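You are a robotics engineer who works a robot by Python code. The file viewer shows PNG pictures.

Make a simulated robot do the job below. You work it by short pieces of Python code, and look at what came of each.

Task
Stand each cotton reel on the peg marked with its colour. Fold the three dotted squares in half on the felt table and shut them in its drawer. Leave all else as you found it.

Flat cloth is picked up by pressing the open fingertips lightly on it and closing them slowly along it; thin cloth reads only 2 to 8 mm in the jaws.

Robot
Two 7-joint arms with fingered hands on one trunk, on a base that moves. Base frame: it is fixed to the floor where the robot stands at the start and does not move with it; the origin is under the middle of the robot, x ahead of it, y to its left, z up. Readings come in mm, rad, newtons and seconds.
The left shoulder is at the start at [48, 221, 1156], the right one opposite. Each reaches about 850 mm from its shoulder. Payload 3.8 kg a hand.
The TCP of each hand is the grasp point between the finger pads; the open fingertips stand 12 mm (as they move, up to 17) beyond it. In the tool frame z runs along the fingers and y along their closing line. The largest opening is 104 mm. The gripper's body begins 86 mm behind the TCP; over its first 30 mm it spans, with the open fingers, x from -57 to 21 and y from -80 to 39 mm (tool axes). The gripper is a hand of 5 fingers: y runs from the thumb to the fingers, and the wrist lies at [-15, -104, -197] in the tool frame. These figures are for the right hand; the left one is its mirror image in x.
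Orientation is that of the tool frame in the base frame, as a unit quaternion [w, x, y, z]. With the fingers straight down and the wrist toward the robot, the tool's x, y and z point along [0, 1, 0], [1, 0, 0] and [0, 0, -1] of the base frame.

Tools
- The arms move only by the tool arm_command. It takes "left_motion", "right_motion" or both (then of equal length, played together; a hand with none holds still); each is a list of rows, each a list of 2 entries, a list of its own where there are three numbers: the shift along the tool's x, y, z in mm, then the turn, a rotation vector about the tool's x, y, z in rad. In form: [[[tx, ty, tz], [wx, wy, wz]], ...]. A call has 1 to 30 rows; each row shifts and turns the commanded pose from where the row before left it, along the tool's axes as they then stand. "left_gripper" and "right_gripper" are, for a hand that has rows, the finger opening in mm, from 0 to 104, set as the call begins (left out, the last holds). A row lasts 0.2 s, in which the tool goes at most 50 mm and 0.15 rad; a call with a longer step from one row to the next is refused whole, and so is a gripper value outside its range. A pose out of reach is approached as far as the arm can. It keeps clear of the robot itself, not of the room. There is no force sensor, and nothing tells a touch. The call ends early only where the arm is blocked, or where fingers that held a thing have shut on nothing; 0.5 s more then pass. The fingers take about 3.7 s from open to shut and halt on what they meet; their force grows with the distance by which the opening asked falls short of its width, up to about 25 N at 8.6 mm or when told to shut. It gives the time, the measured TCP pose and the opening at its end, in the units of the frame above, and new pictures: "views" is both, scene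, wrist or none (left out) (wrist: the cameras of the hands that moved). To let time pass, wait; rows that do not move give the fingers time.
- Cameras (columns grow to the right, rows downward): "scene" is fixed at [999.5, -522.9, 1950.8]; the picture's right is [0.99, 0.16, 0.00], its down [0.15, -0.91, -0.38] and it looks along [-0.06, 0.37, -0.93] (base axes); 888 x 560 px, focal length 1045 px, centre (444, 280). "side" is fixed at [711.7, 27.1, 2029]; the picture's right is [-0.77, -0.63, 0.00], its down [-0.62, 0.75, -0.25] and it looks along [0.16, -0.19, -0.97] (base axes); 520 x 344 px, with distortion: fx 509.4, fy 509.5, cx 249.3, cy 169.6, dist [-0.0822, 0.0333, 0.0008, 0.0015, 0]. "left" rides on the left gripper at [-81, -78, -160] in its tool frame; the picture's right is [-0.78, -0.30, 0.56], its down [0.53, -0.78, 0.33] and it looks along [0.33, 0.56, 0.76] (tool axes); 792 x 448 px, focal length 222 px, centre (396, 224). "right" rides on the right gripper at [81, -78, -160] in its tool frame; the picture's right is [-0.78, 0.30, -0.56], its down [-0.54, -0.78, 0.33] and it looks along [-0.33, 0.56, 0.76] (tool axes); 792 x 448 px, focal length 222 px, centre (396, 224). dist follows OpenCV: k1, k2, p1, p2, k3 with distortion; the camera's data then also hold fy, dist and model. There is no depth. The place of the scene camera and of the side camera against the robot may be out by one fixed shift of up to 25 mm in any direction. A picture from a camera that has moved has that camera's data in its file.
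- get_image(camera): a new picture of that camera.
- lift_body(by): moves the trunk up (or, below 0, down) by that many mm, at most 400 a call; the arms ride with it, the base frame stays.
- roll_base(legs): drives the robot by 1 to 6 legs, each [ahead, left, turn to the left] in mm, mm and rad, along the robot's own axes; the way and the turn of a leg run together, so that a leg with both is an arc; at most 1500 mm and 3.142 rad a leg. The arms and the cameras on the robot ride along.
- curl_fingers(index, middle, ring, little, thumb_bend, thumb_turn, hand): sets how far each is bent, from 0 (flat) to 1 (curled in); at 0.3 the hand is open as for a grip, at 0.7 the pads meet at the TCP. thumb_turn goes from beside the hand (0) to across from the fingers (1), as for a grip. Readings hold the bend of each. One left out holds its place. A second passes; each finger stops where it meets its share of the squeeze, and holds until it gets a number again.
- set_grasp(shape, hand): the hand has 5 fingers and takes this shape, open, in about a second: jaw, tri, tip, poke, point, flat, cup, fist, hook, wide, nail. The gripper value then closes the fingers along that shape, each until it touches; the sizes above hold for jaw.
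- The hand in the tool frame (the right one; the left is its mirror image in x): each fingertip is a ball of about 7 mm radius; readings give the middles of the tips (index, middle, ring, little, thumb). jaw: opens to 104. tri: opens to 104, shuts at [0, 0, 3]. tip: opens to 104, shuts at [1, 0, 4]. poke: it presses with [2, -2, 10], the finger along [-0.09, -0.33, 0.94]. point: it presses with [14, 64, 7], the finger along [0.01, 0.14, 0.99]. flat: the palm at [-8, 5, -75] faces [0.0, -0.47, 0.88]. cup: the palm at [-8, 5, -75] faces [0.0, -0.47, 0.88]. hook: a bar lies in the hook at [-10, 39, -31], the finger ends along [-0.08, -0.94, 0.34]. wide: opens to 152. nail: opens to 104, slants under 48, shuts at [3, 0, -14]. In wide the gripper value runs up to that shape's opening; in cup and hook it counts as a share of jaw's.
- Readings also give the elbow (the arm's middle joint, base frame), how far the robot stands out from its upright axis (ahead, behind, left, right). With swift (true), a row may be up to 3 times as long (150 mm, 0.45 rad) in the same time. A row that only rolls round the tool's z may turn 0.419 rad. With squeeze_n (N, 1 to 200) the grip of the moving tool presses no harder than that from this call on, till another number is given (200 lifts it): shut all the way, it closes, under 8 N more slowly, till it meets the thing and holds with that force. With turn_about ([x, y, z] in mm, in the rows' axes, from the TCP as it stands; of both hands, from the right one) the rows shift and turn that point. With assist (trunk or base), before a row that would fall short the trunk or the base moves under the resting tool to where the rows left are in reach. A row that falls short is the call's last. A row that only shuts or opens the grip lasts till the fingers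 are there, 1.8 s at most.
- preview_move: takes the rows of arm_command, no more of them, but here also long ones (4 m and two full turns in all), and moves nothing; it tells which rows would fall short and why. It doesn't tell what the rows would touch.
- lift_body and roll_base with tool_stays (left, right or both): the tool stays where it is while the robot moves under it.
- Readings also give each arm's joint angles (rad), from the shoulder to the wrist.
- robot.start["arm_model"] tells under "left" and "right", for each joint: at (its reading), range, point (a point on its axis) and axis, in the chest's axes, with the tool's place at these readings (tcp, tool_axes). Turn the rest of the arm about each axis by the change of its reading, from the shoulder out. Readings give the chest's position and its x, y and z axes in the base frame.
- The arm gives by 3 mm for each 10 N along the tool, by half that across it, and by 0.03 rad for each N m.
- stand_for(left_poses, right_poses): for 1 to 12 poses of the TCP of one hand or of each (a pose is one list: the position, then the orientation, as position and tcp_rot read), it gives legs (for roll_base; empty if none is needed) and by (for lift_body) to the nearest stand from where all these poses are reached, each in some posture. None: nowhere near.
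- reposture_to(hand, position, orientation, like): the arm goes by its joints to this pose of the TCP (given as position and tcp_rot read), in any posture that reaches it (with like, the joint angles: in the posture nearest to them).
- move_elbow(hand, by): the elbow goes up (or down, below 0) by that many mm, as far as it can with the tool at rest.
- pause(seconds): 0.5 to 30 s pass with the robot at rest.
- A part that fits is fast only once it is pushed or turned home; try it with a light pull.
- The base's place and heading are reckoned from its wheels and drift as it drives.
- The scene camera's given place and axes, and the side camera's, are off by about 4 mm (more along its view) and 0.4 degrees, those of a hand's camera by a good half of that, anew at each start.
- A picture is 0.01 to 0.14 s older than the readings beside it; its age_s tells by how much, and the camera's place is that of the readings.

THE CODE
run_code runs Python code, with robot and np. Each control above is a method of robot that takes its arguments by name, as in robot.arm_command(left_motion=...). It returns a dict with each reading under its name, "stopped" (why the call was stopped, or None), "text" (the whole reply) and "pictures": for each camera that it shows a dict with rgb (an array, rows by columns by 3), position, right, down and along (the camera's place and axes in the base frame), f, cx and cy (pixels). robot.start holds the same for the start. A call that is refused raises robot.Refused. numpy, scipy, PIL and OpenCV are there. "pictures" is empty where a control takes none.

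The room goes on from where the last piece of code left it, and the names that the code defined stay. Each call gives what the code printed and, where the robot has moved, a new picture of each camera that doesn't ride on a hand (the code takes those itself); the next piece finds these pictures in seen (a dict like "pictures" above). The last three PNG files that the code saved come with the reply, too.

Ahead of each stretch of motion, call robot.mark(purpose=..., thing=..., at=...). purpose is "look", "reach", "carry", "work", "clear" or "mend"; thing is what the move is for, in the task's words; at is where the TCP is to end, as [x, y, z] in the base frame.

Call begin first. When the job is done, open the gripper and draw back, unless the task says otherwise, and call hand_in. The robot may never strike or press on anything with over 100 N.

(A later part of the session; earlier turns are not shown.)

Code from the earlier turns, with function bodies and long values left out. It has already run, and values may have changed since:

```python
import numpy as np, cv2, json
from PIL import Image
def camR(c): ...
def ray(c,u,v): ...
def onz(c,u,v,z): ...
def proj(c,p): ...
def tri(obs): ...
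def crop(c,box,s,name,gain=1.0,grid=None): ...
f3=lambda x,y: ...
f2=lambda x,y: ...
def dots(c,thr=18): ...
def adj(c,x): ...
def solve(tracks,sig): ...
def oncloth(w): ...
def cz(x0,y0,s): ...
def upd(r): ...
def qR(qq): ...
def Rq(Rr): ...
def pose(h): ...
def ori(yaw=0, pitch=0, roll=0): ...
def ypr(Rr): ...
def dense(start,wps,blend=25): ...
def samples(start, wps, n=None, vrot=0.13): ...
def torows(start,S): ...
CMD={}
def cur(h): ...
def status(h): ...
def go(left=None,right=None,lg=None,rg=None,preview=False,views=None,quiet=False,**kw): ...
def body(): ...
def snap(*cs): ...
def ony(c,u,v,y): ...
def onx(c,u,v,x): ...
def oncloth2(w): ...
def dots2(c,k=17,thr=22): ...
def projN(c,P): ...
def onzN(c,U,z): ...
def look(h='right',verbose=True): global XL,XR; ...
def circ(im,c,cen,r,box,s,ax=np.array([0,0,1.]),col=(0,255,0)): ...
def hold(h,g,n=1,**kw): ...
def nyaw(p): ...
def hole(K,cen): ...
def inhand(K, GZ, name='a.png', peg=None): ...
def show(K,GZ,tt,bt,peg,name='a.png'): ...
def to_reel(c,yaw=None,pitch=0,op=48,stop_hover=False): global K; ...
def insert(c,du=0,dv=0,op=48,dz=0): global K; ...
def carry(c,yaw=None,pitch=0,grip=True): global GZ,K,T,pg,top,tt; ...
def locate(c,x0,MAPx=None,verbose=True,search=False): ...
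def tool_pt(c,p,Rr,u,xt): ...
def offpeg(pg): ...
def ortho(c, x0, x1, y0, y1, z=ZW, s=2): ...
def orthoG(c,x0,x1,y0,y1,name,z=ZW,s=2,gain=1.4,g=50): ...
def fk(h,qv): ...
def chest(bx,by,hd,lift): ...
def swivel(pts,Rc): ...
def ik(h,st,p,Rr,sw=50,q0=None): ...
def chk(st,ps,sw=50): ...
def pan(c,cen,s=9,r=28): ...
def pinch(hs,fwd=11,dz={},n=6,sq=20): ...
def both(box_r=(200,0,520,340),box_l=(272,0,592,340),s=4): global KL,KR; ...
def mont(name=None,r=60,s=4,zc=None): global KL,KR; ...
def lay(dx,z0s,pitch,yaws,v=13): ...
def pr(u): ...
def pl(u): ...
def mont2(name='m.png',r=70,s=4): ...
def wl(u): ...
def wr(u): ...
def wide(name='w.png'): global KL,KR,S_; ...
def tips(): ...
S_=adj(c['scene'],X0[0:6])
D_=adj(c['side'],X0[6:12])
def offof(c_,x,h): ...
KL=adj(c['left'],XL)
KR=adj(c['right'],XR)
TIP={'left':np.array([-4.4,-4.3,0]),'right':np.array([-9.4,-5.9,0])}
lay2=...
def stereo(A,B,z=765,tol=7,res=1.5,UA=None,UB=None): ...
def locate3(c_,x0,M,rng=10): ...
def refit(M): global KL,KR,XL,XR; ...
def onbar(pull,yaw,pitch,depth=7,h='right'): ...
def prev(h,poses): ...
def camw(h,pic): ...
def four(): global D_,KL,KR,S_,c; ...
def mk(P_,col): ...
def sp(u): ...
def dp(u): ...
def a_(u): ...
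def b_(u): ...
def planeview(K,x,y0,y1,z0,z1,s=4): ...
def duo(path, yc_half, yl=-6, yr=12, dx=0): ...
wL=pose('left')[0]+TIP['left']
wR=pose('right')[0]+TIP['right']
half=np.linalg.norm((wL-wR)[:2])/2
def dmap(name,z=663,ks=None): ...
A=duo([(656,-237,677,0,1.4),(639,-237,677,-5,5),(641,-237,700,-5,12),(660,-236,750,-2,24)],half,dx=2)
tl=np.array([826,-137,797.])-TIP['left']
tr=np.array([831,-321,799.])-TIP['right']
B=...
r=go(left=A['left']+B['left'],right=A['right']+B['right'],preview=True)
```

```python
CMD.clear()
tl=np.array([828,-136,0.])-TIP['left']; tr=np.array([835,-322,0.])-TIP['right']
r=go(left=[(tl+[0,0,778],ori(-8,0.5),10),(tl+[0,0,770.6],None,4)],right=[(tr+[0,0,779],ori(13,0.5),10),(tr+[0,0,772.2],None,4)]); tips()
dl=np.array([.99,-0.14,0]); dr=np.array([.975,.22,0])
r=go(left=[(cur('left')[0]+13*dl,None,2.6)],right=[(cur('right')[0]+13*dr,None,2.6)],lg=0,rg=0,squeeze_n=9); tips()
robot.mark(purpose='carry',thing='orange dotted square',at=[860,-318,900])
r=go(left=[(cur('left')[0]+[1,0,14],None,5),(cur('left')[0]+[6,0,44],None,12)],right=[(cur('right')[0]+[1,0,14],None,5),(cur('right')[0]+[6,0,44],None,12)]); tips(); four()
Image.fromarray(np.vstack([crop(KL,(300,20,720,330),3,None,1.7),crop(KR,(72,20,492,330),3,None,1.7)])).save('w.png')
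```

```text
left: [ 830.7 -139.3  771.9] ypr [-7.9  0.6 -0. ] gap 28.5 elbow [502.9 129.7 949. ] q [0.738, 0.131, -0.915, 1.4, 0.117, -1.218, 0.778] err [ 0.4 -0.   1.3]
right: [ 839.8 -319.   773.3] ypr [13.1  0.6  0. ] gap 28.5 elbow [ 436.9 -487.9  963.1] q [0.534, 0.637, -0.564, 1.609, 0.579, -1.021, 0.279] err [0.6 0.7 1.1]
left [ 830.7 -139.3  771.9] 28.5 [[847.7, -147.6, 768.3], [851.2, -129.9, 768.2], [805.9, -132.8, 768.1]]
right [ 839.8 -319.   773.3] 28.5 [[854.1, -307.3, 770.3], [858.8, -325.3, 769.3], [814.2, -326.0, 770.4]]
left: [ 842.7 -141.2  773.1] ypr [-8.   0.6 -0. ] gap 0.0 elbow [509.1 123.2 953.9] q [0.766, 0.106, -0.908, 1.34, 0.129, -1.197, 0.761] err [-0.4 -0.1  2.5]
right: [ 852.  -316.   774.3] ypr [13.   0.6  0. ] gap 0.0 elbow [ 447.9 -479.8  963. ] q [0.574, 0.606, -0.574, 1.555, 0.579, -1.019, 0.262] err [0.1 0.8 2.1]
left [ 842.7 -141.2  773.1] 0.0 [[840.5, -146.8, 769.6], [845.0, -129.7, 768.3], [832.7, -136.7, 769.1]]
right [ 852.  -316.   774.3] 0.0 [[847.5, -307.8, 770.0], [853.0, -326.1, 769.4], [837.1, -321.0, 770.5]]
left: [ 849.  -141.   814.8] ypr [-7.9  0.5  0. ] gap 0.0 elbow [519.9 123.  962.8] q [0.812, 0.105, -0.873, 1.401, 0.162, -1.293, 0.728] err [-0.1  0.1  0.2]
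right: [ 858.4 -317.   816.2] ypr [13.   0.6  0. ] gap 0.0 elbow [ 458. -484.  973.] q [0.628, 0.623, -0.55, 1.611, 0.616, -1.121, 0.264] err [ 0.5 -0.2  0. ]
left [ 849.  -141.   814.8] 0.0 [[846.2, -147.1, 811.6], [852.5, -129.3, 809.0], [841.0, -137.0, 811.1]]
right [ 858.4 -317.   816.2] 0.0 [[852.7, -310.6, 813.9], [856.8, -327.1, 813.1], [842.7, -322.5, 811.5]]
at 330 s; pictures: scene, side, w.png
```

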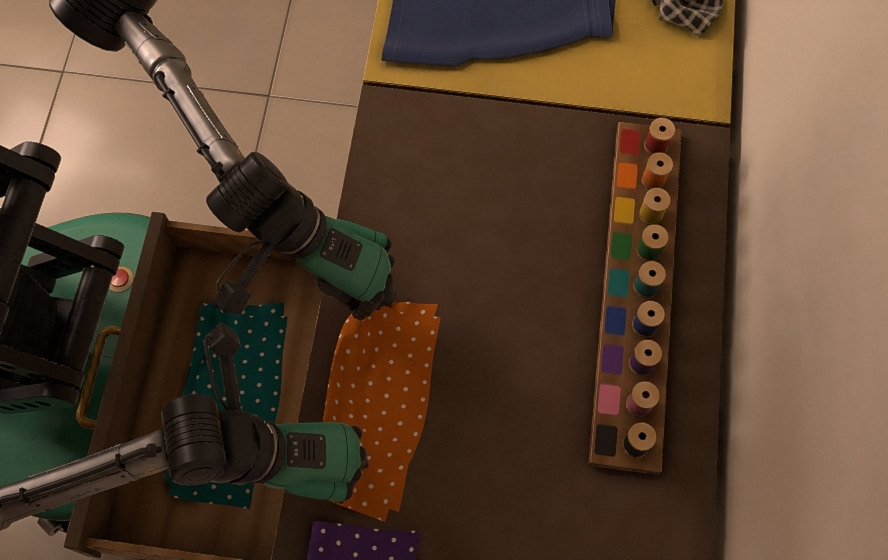

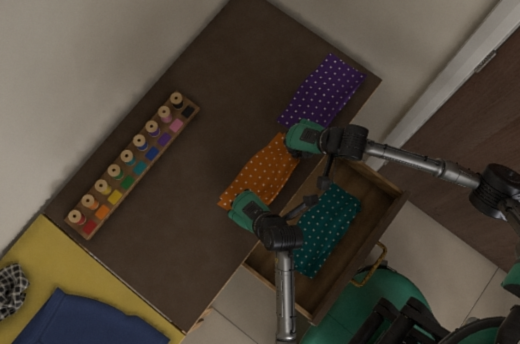

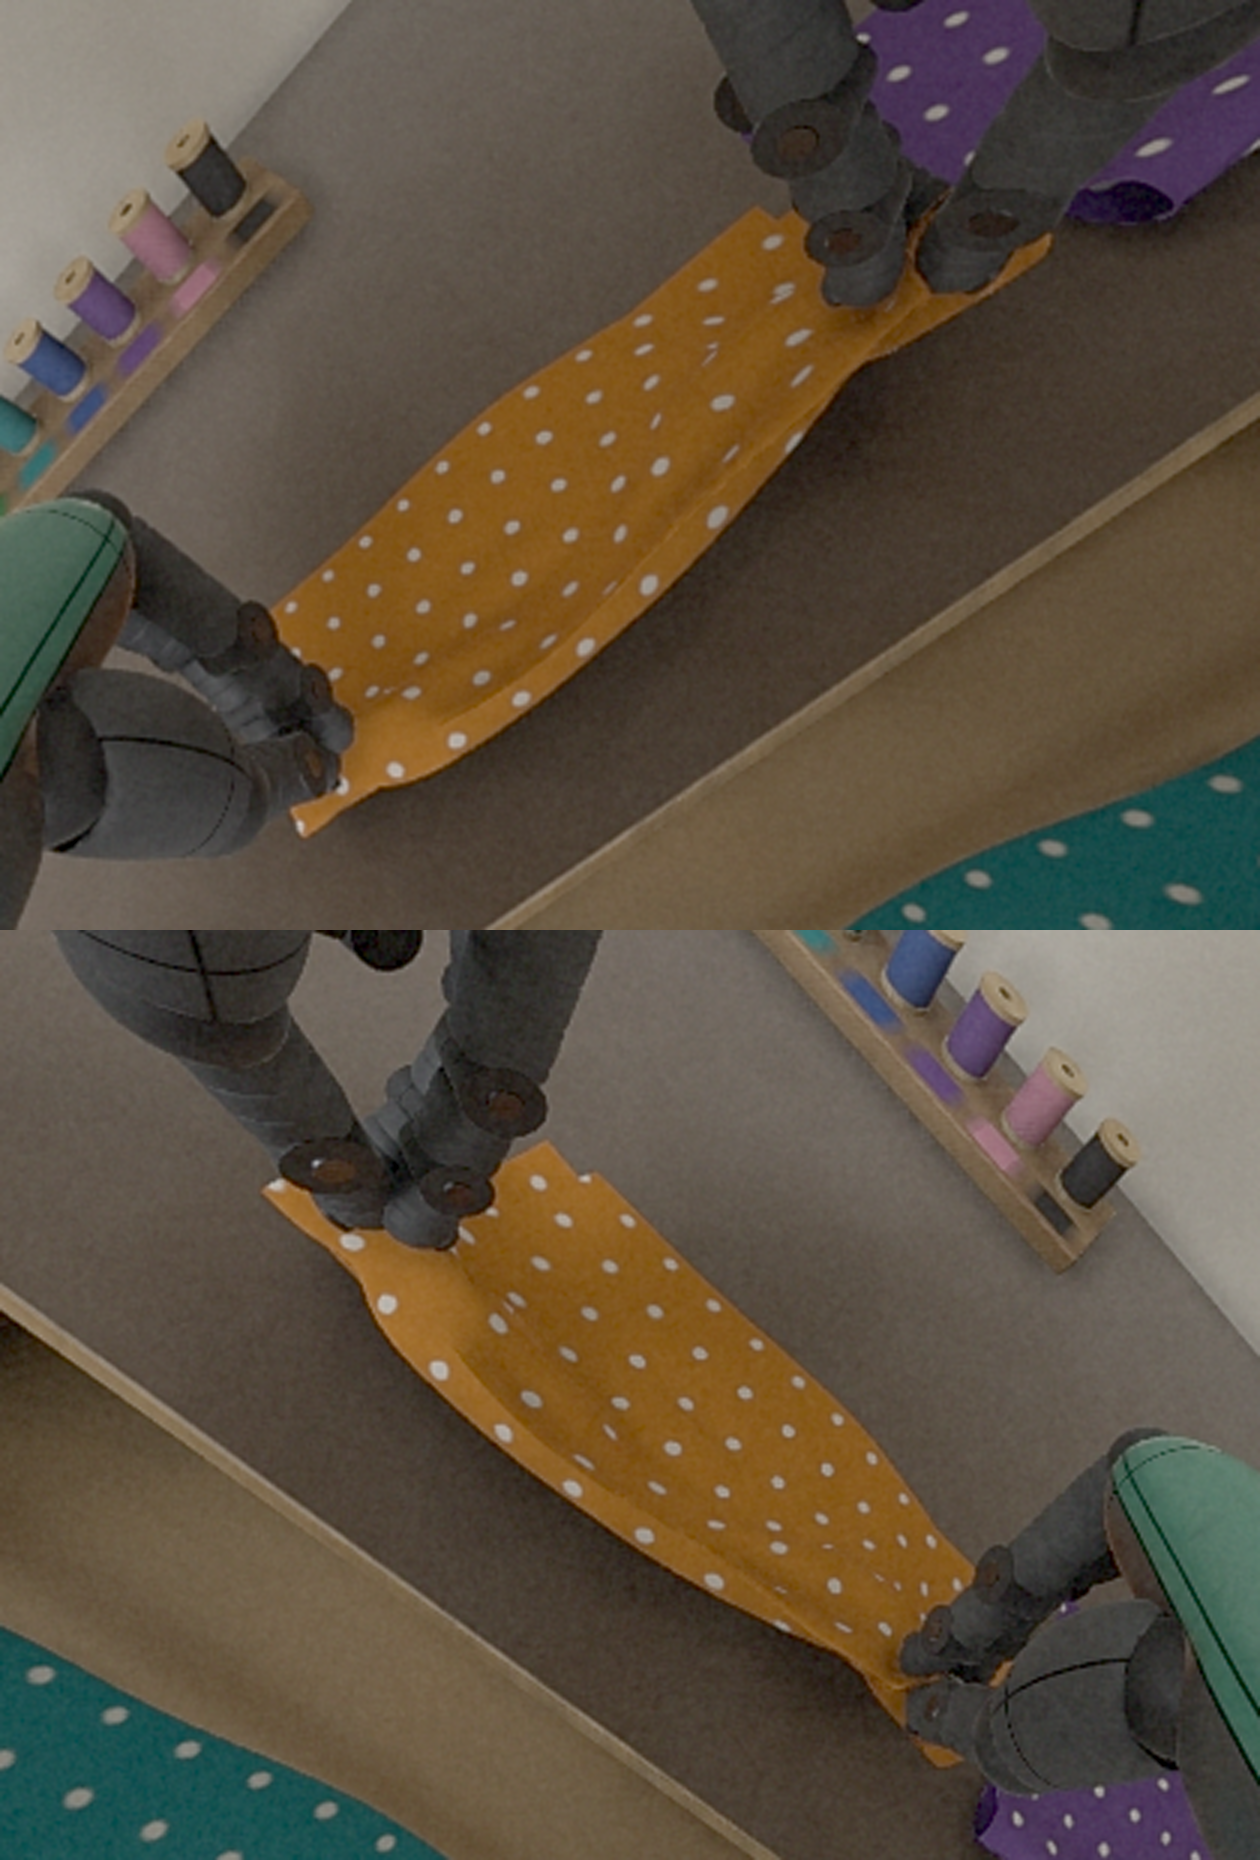

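```python
wL=pose('left')[0]+TIP['left']; wR=pose('right')[0]+TIP['right']; half=np.linalg.norm((wL-wR)[:2])/2+1; print(wL,wR,half)
A=duo([(862,-229,860,4,15),(868,-231,905,10,16)],half,yl=-9,yr=13,dx=3)
r=go(**A); tips(); four()
Image.fromarray(np.vstack([crop(KL,(300,60,720,370),3,None,1.7),crop(KR,(72,60,492,370),3,None,1.7)])).save('w.png')
Image.fromarray(np.vstack([planeview(KL,866,-385,-75,750,920),planeview(KR,866,-385,-75,750,920)])).save('pv.png')
```

```text
[ 846.7 -137.7  814.8] [ 854.2 -319.3  816.2] 91.89343171203284
left: [ 867.5 -142.1  905. ] ypr [-9.2 10.   0.1] gap 0.0 elbow [532.9 134.1 978.9] q [0.878, 0.141, -0.85, 1.564, 0.134, -1.342, 0.726] err [0.2 0.3 0. ]
right: [ 875.1 -320.7  906.2] ypr [13.1 10.   0.3] gap 0.0 elbow [ 459.  -499.9  988.1] q [0.654, 0.677, -0.461, 1.758, 0.641, -1.129, 0.288] err [-0.1 -0.2 -0.1]
left [ 867.5 -142.1  905. ] 0.0 [[865.0, -148.3, 902.0], [872.1, -130.7, 900.1], [860.2, -138.1, 900.3]]
right [ 875.1 -320.7  906.2] 0.0 [[869.7, -314.2, 904.1], [874.0, -330.6, 903.2], [860.3, -326.0, 899.6]]
at 332 s; pictures: scene, side, w.png, pv.png
```

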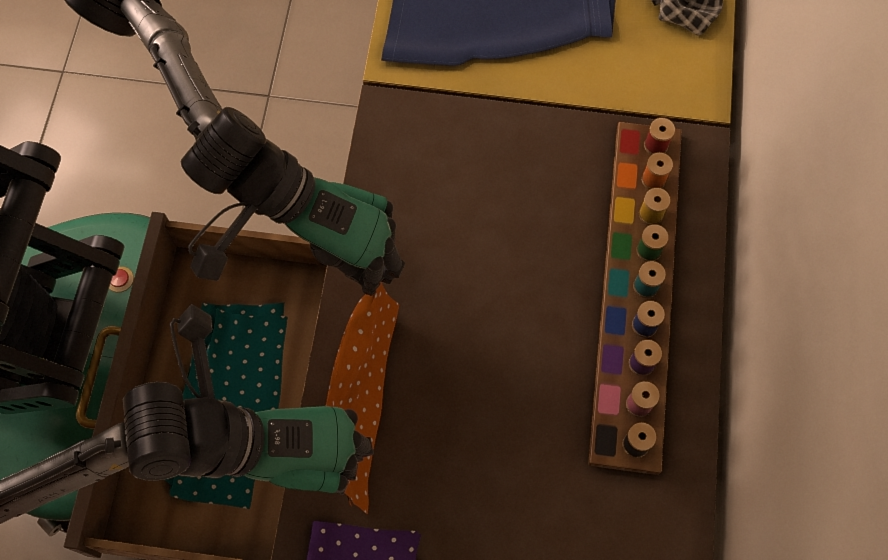

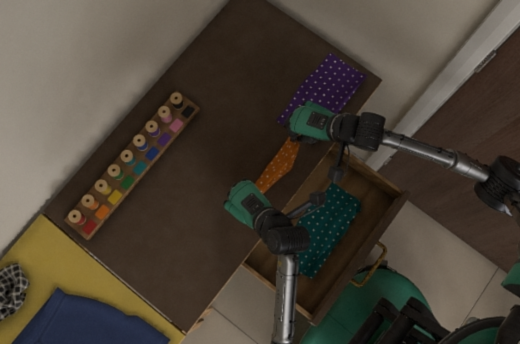

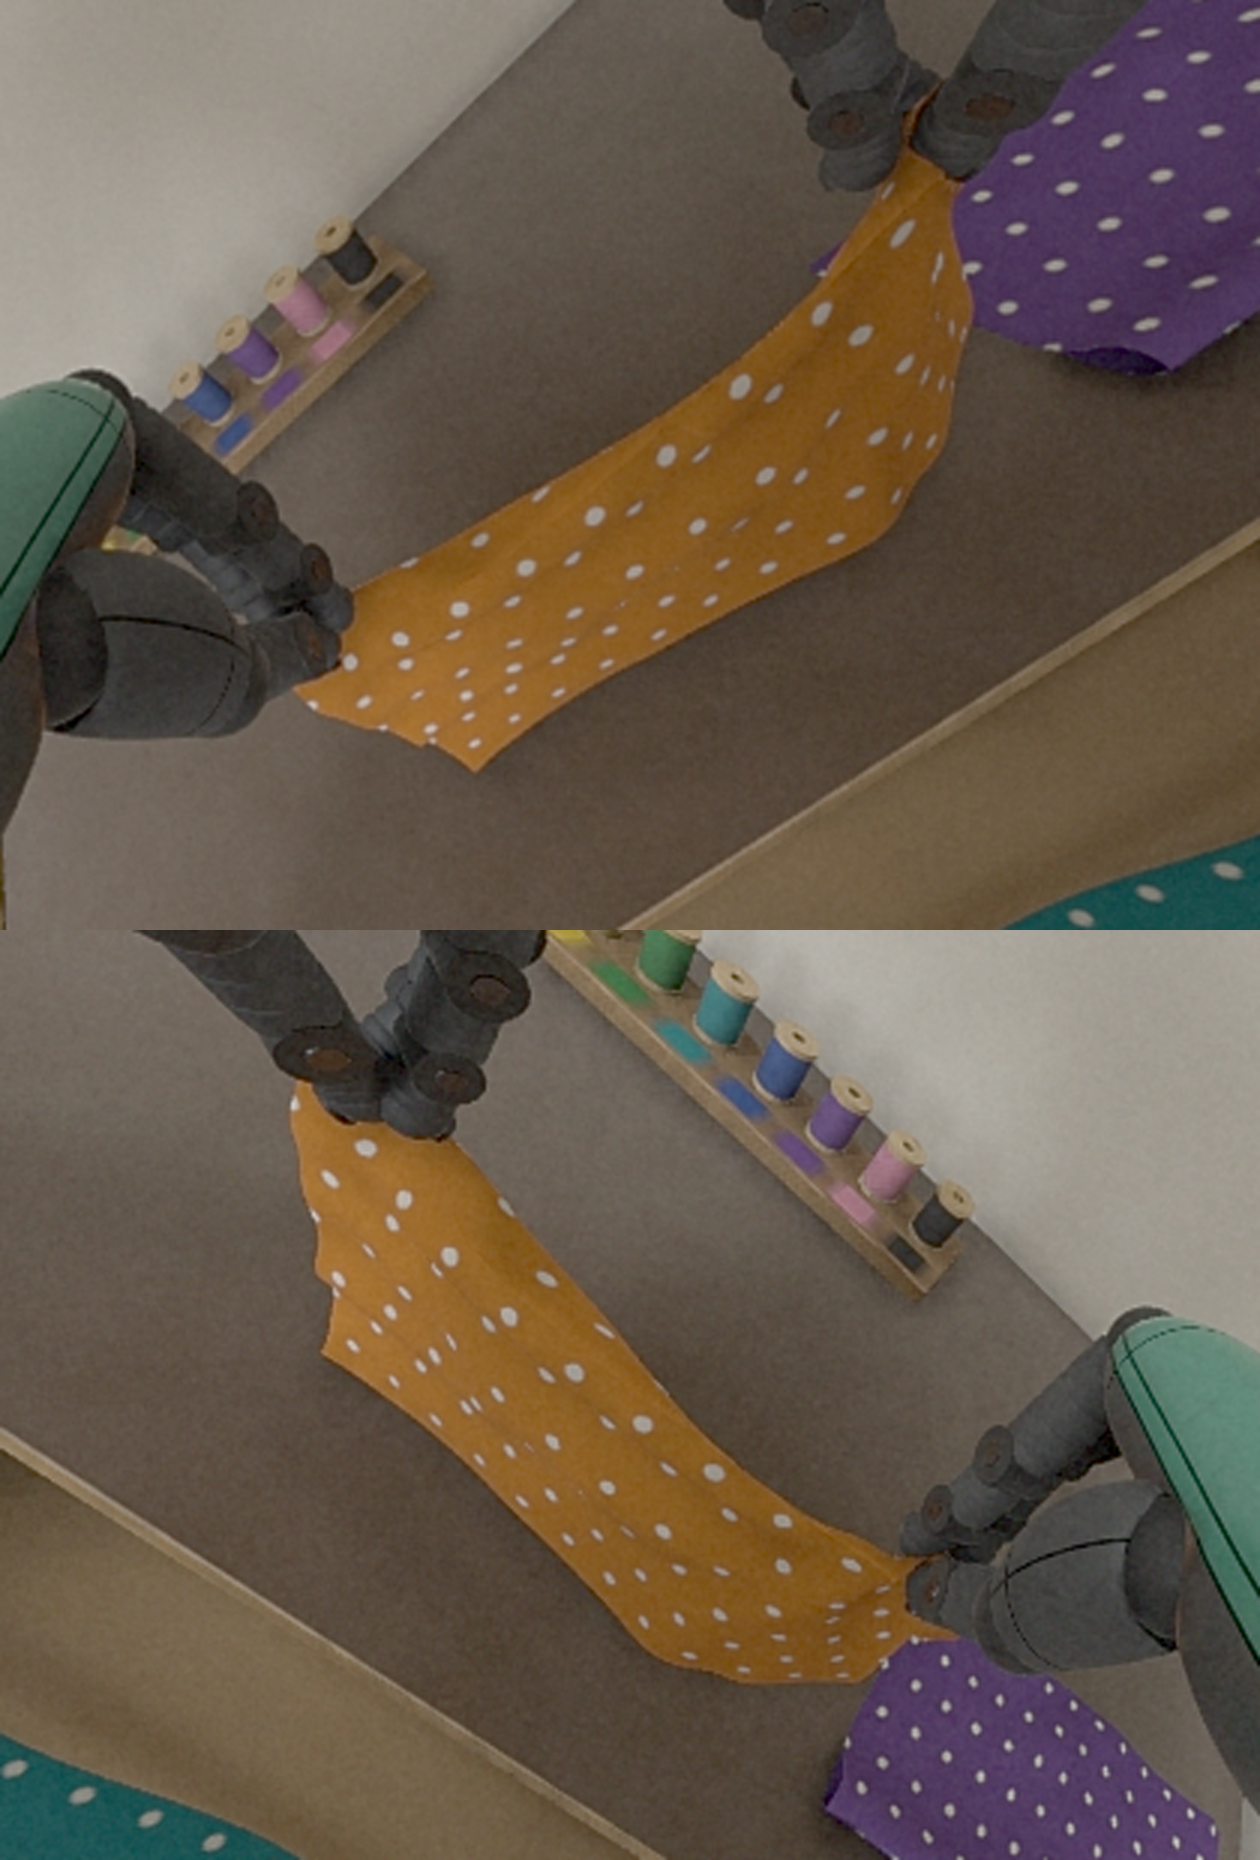

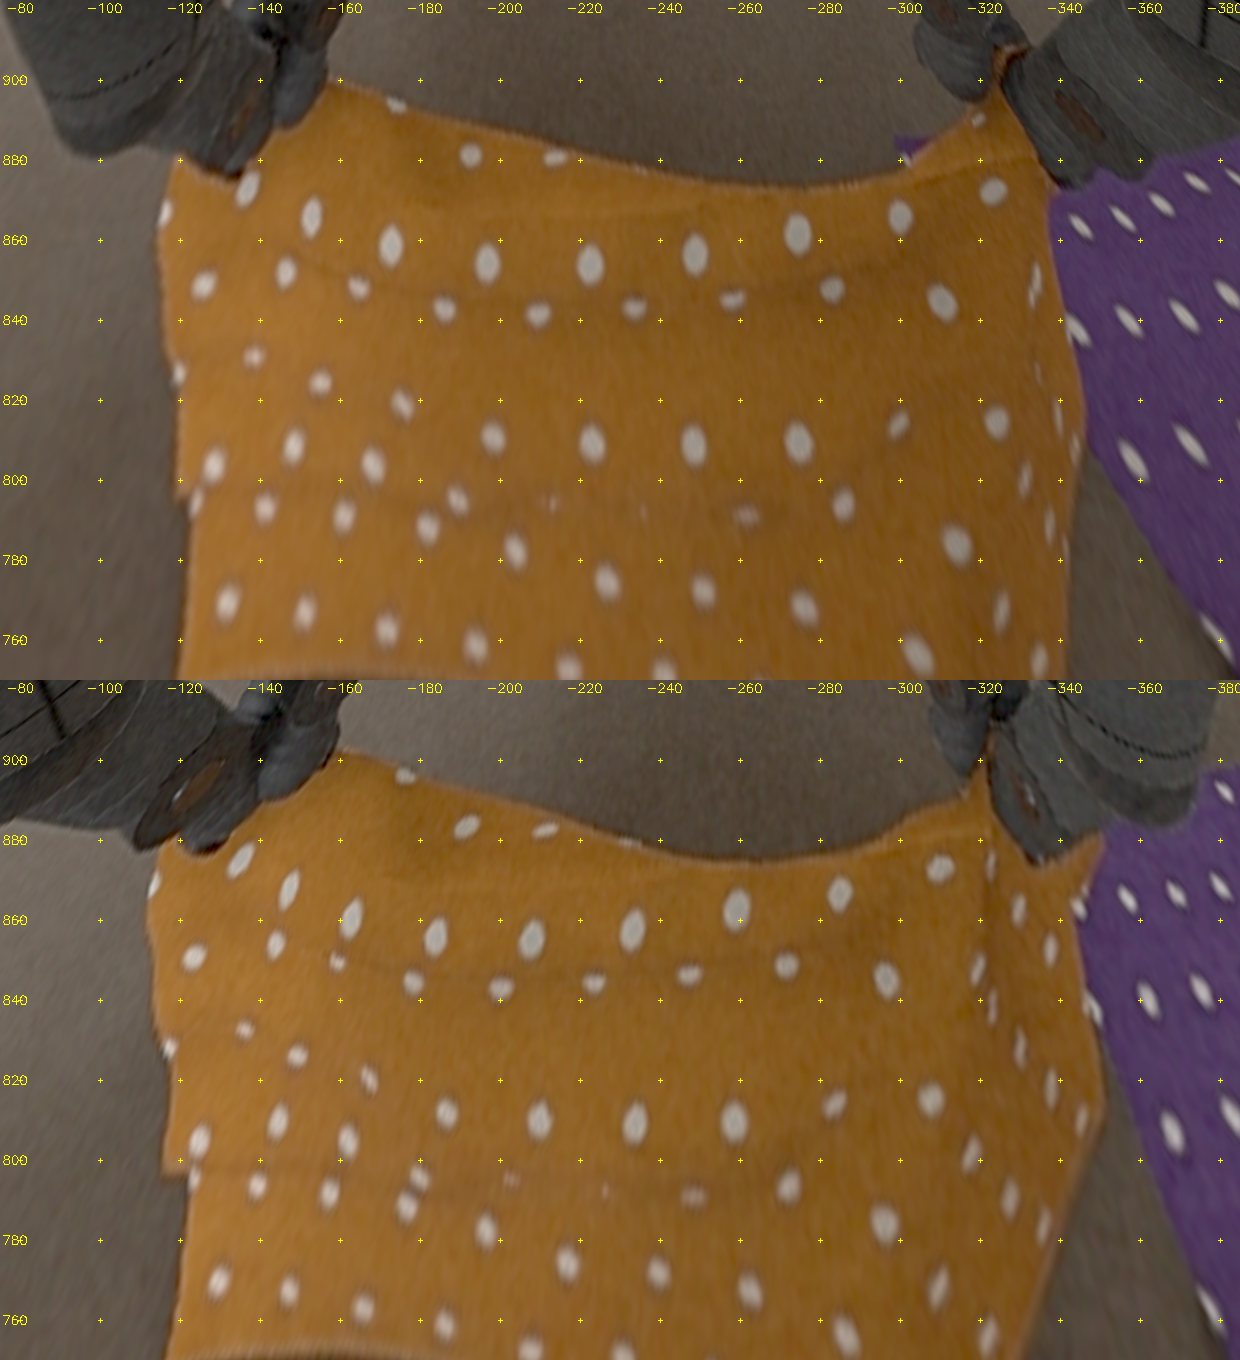

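```python
import inspect
four()
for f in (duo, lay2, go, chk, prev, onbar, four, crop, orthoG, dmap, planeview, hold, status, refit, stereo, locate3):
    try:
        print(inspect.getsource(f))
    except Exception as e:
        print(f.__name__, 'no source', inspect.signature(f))
print(status('left'), status('right'))
from PIL import Image
Image.fromarray(S_['rgb']).save('a_scene.png')
Image.fromarray(KL['rgb']).save('a_left.png')
Image.fromarray(KR['rgb']).save('a_right.png')
```

```text
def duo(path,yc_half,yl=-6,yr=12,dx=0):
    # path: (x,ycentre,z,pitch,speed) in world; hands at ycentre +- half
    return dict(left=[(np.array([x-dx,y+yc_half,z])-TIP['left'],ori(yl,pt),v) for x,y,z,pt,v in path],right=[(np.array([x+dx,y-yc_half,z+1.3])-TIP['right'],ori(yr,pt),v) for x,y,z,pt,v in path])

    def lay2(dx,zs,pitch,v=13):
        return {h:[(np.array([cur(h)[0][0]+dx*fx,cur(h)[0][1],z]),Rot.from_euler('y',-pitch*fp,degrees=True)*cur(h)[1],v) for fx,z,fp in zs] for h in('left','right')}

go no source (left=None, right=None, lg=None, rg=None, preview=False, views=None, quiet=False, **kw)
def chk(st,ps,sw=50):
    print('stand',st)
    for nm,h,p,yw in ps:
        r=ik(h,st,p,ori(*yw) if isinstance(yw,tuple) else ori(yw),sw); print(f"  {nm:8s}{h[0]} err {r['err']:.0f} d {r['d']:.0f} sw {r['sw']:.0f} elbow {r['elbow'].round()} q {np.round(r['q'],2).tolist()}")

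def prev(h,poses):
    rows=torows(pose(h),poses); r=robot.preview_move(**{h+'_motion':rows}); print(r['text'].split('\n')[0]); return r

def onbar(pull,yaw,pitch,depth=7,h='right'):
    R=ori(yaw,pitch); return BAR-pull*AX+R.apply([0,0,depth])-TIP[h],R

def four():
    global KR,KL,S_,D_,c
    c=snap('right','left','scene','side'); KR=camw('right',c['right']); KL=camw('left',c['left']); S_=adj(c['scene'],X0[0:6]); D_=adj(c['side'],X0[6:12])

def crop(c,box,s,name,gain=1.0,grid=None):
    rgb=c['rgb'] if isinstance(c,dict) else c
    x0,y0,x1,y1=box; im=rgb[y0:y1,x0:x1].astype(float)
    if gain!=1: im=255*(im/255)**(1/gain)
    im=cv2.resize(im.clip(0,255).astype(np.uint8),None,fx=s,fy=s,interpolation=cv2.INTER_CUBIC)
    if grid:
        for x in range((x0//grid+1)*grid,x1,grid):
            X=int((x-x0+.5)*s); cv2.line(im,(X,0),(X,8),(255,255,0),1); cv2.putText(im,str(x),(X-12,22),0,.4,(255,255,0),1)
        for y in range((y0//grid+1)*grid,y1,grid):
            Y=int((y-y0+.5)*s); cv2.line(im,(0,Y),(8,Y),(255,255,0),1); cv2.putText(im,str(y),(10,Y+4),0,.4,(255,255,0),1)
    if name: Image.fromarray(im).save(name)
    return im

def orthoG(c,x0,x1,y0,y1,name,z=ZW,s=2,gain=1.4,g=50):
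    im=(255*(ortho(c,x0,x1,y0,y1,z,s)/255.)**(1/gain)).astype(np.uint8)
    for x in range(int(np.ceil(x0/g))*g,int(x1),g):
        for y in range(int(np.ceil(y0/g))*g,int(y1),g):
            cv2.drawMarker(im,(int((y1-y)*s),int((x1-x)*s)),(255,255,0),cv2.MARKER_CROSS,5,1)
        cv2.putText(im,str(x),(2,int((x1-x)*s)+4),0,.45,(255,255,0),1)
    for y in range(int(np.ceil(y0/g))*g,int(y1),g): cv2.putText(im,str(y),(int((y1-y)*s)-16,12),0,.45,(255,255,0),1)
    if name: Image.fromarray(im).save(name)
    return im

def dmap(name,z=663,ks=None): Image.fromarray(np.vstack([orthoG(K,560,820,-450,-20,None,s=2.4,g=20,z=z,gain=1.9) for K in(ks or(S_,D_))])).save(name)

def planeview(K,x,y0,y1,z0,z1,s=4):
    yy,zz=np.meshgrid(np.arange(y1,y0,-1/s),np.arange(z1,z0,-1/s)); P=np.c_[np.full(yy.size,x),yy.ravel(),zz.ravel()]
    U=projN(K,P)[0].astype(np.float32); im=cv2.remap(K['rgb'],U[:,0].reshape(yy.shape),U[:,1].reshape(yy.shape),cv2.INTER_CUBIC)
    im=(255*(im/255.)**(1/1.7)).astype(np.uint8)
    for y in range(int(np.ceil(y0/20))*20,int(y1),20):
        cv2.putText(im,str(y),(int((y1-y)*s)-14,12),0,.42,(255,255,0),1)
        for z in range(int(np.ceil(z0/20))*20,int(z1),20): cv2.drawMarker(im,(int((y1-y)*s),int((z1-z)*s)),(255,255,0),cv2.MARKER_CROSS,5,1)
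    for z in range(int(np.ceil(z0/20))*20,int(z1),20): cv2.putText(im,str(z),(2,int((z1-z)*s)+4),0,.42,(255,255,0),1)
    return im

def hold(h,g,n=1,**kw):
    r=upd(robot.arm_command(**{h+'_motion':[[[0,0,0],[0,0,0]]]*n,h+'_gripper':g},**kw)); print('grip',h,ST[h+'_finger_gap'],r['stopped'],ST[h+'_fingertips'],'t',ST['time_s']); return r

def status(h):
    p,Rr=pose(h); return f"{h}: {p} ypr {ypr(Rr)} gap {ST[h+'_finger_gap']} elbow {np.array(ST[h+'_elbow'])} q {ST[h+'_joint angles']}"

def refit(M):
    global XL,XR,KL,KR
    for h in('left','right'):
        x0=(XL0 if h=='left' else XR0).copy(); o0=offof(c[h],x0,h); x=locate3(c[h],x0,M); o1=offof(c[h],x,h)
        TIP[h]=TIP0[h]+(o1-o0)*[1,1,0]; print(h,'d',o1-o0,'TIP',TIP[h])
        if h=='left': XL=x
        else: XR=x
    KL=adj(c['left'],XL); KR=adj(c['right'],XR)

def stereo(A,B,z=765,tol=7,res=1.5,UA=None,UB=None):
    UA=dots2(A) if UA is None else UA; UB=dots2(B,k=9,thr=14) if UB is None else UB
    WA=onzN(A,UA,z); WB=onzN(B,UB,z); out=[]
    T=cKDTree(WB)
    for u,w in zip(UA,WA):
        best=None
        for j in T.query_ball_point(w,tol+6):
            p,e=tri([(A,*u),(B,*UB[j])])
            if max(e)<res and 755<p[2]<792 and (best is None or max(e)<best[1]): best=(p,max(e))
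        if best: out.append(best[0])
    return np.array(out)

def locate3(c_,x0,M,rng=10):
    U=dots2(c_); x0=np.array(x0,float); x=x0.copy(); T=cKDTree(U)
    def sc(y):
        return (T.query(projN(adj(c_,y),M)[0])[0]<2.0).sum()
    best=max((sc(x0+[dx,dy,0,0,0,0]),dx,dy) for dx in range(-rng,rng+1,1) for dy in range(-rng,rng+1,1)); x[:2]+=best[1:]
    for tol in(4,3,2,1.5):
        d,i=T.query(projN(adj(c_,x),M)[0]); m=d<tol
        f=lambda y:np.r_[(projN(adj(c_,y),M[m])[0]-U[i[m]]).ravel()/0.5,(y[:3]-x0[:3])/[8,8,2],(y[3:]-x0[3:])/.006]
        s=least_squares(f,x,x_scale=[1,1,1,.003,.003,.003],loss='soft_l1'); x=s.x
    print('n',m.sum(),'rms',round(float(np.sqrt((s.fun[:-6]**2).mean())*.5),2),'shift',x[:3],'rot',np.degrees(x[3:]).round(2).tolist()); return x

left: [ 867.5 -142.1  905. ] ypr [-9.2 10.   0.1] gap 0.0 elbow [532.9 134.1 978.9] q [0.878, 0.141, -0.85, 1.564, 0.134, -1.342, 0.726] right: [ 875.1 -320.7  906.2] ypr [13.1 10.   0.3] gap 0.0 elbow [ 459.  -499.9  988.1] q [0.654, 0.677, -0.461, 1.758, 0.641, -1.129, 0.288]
at 332 s; pictures: a_scene.png, a_left.png, a_right.png
```

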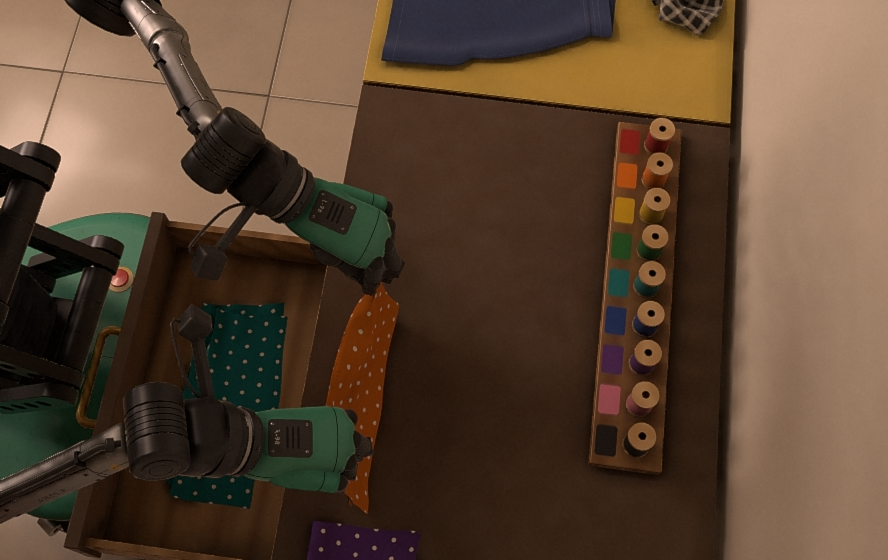

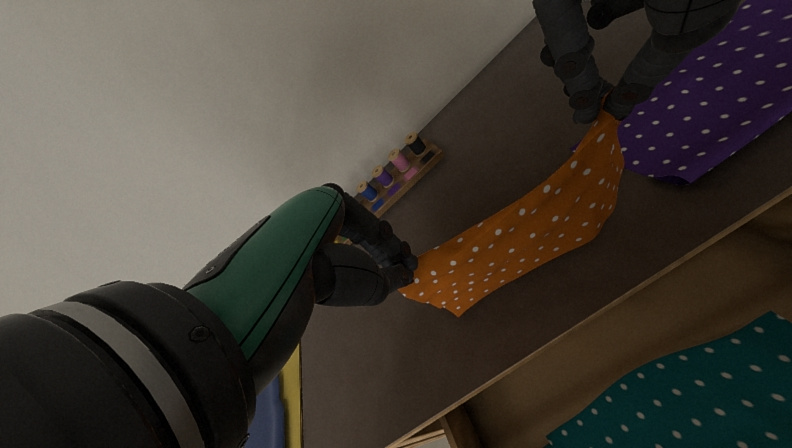

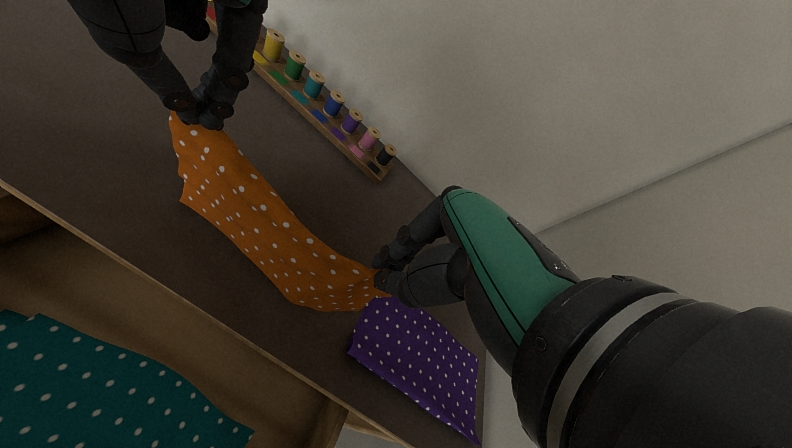

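```python
dmap('b_dm.png')
Image.fromarray(np.vstack([planeview(KL,860,-80,-390,740,930,s=3) if False else planeview(KL,860,-80,-390,740,930,s=3) ]) if False else np.vstack([planeview(K,860,-390,-80,740,930,s=3) for K in (KL,KR)])).save('b_pv.png')
crop(D_,(100,40,420,330),3,'b_side.png',gain=1.5)
print(half)
```

```text
91.89343171203284
at 332 s; pictures: b_dm.png, b_pv.png, b_side.png
```

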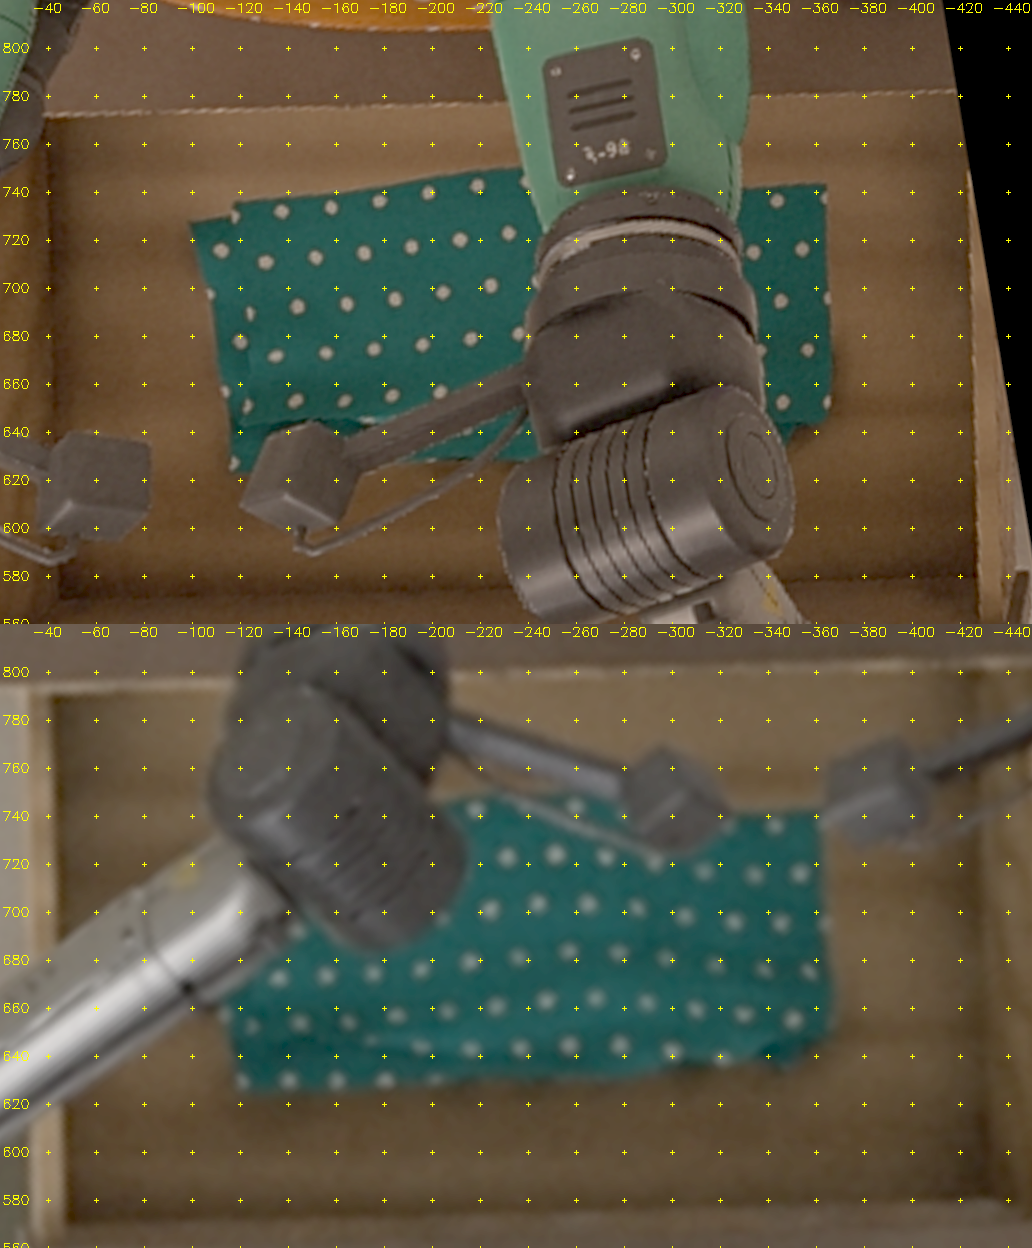

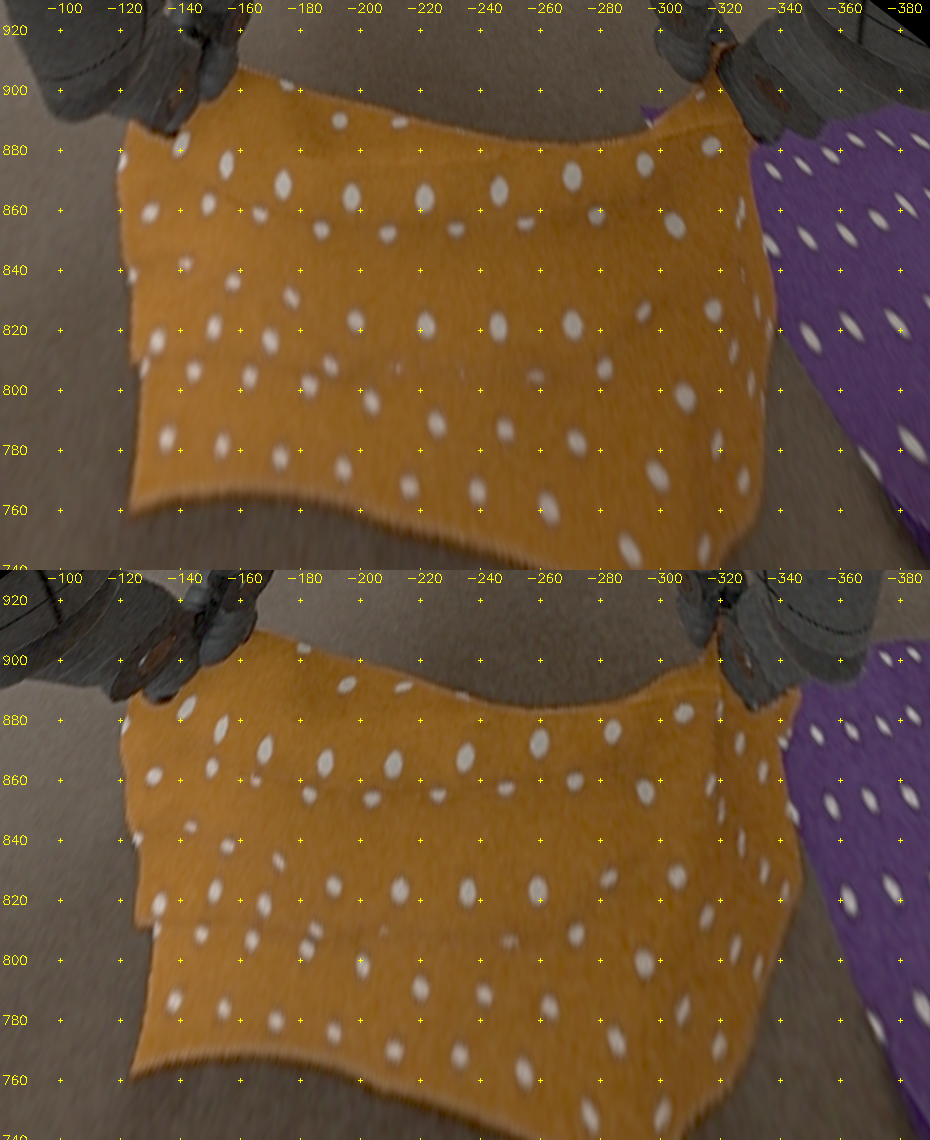

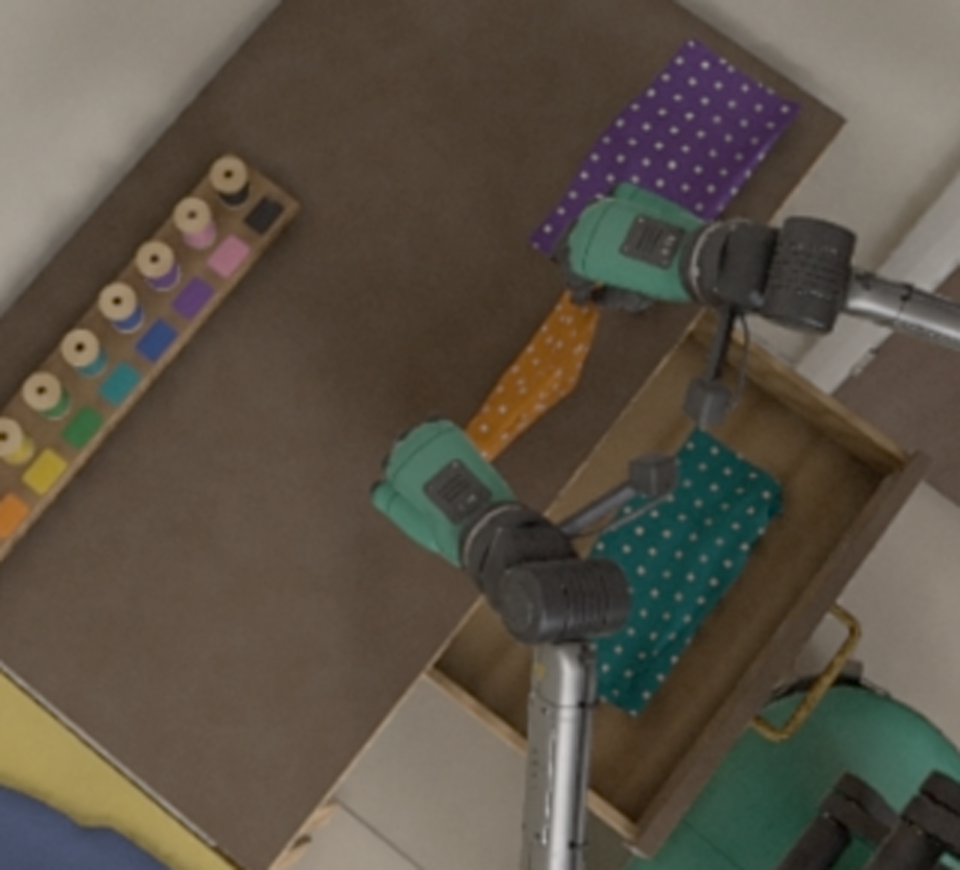

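```python
robot.mark(purpose='carry',thing='orange dotted square',at=[782,-237,830])
print(cur('left')[0]+TIP['left'],cur('right')[0]+TIP['right'])
half=94.3
A=duo([(852,-232,920,10,11),(812,-235,914,8,15),(786,-237,885,6,15),(783,-237,832,6,12)],half,-8,12,2)
go(**A,preview=True)
go(**A)
four()
dmap('c_dm.png')
Image.fromarray(np.vstack([planeview(K,770,-390,-80,650,850,s=3) for K in (KL,KR)])).save('c_pv.png')
Image.fromarray(np.vstack([crop(KL,(250,100,792,448),2,None,gain=1.7),crop(KR,(0,100,542,448),2,None,gain=1.7)])).save('c_w.png')
```

```text
[ 865.  -139.1  905. ] [ 871.  -322.9  906.3]
12 rows; every row is in reach
left fingertips at the last pose, as now bent (base frame): [[783.0, -155.0, 829.0], [789.0, -138.0, 826.0], [776.0, -119.0, 897.0], [775.0, -107.0, 902.0], [778.0, -145.0, 827.0]]
right fingertips at the last pose, as now bent (base frame): [[788.0, -320.0, 830.0], [793.0, -337.0, 829.0], [784.0, -356.0, 898.0], [784.0, -368.0, 902.0], [778.0, -332.0, 828.0]]
left: [ 783.7 -146.1  832. ] ypr [-8.   6.  -0.2] gap 0.0 elbow [486.  154.1 939. ] q [0.672, 0.213, -0.946, 1.749, 0.026, -1.391, 0.859] err [ 0.4 -0.1  0. ]
right: [ 789.5 -329.4  832.9] ypr [12.2  6.1 -0.1] gap 0.0 elbow [ 386.9 -532.1  979.1] q [0.335, 0.822, -0.426, 1.979, 0.56, -1.052, 0.428] err [ 0.3 -0.4 -0.4]
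at 336 s; pictures: scene, side, c_dm.png, c_pv.png, c_w.png
```

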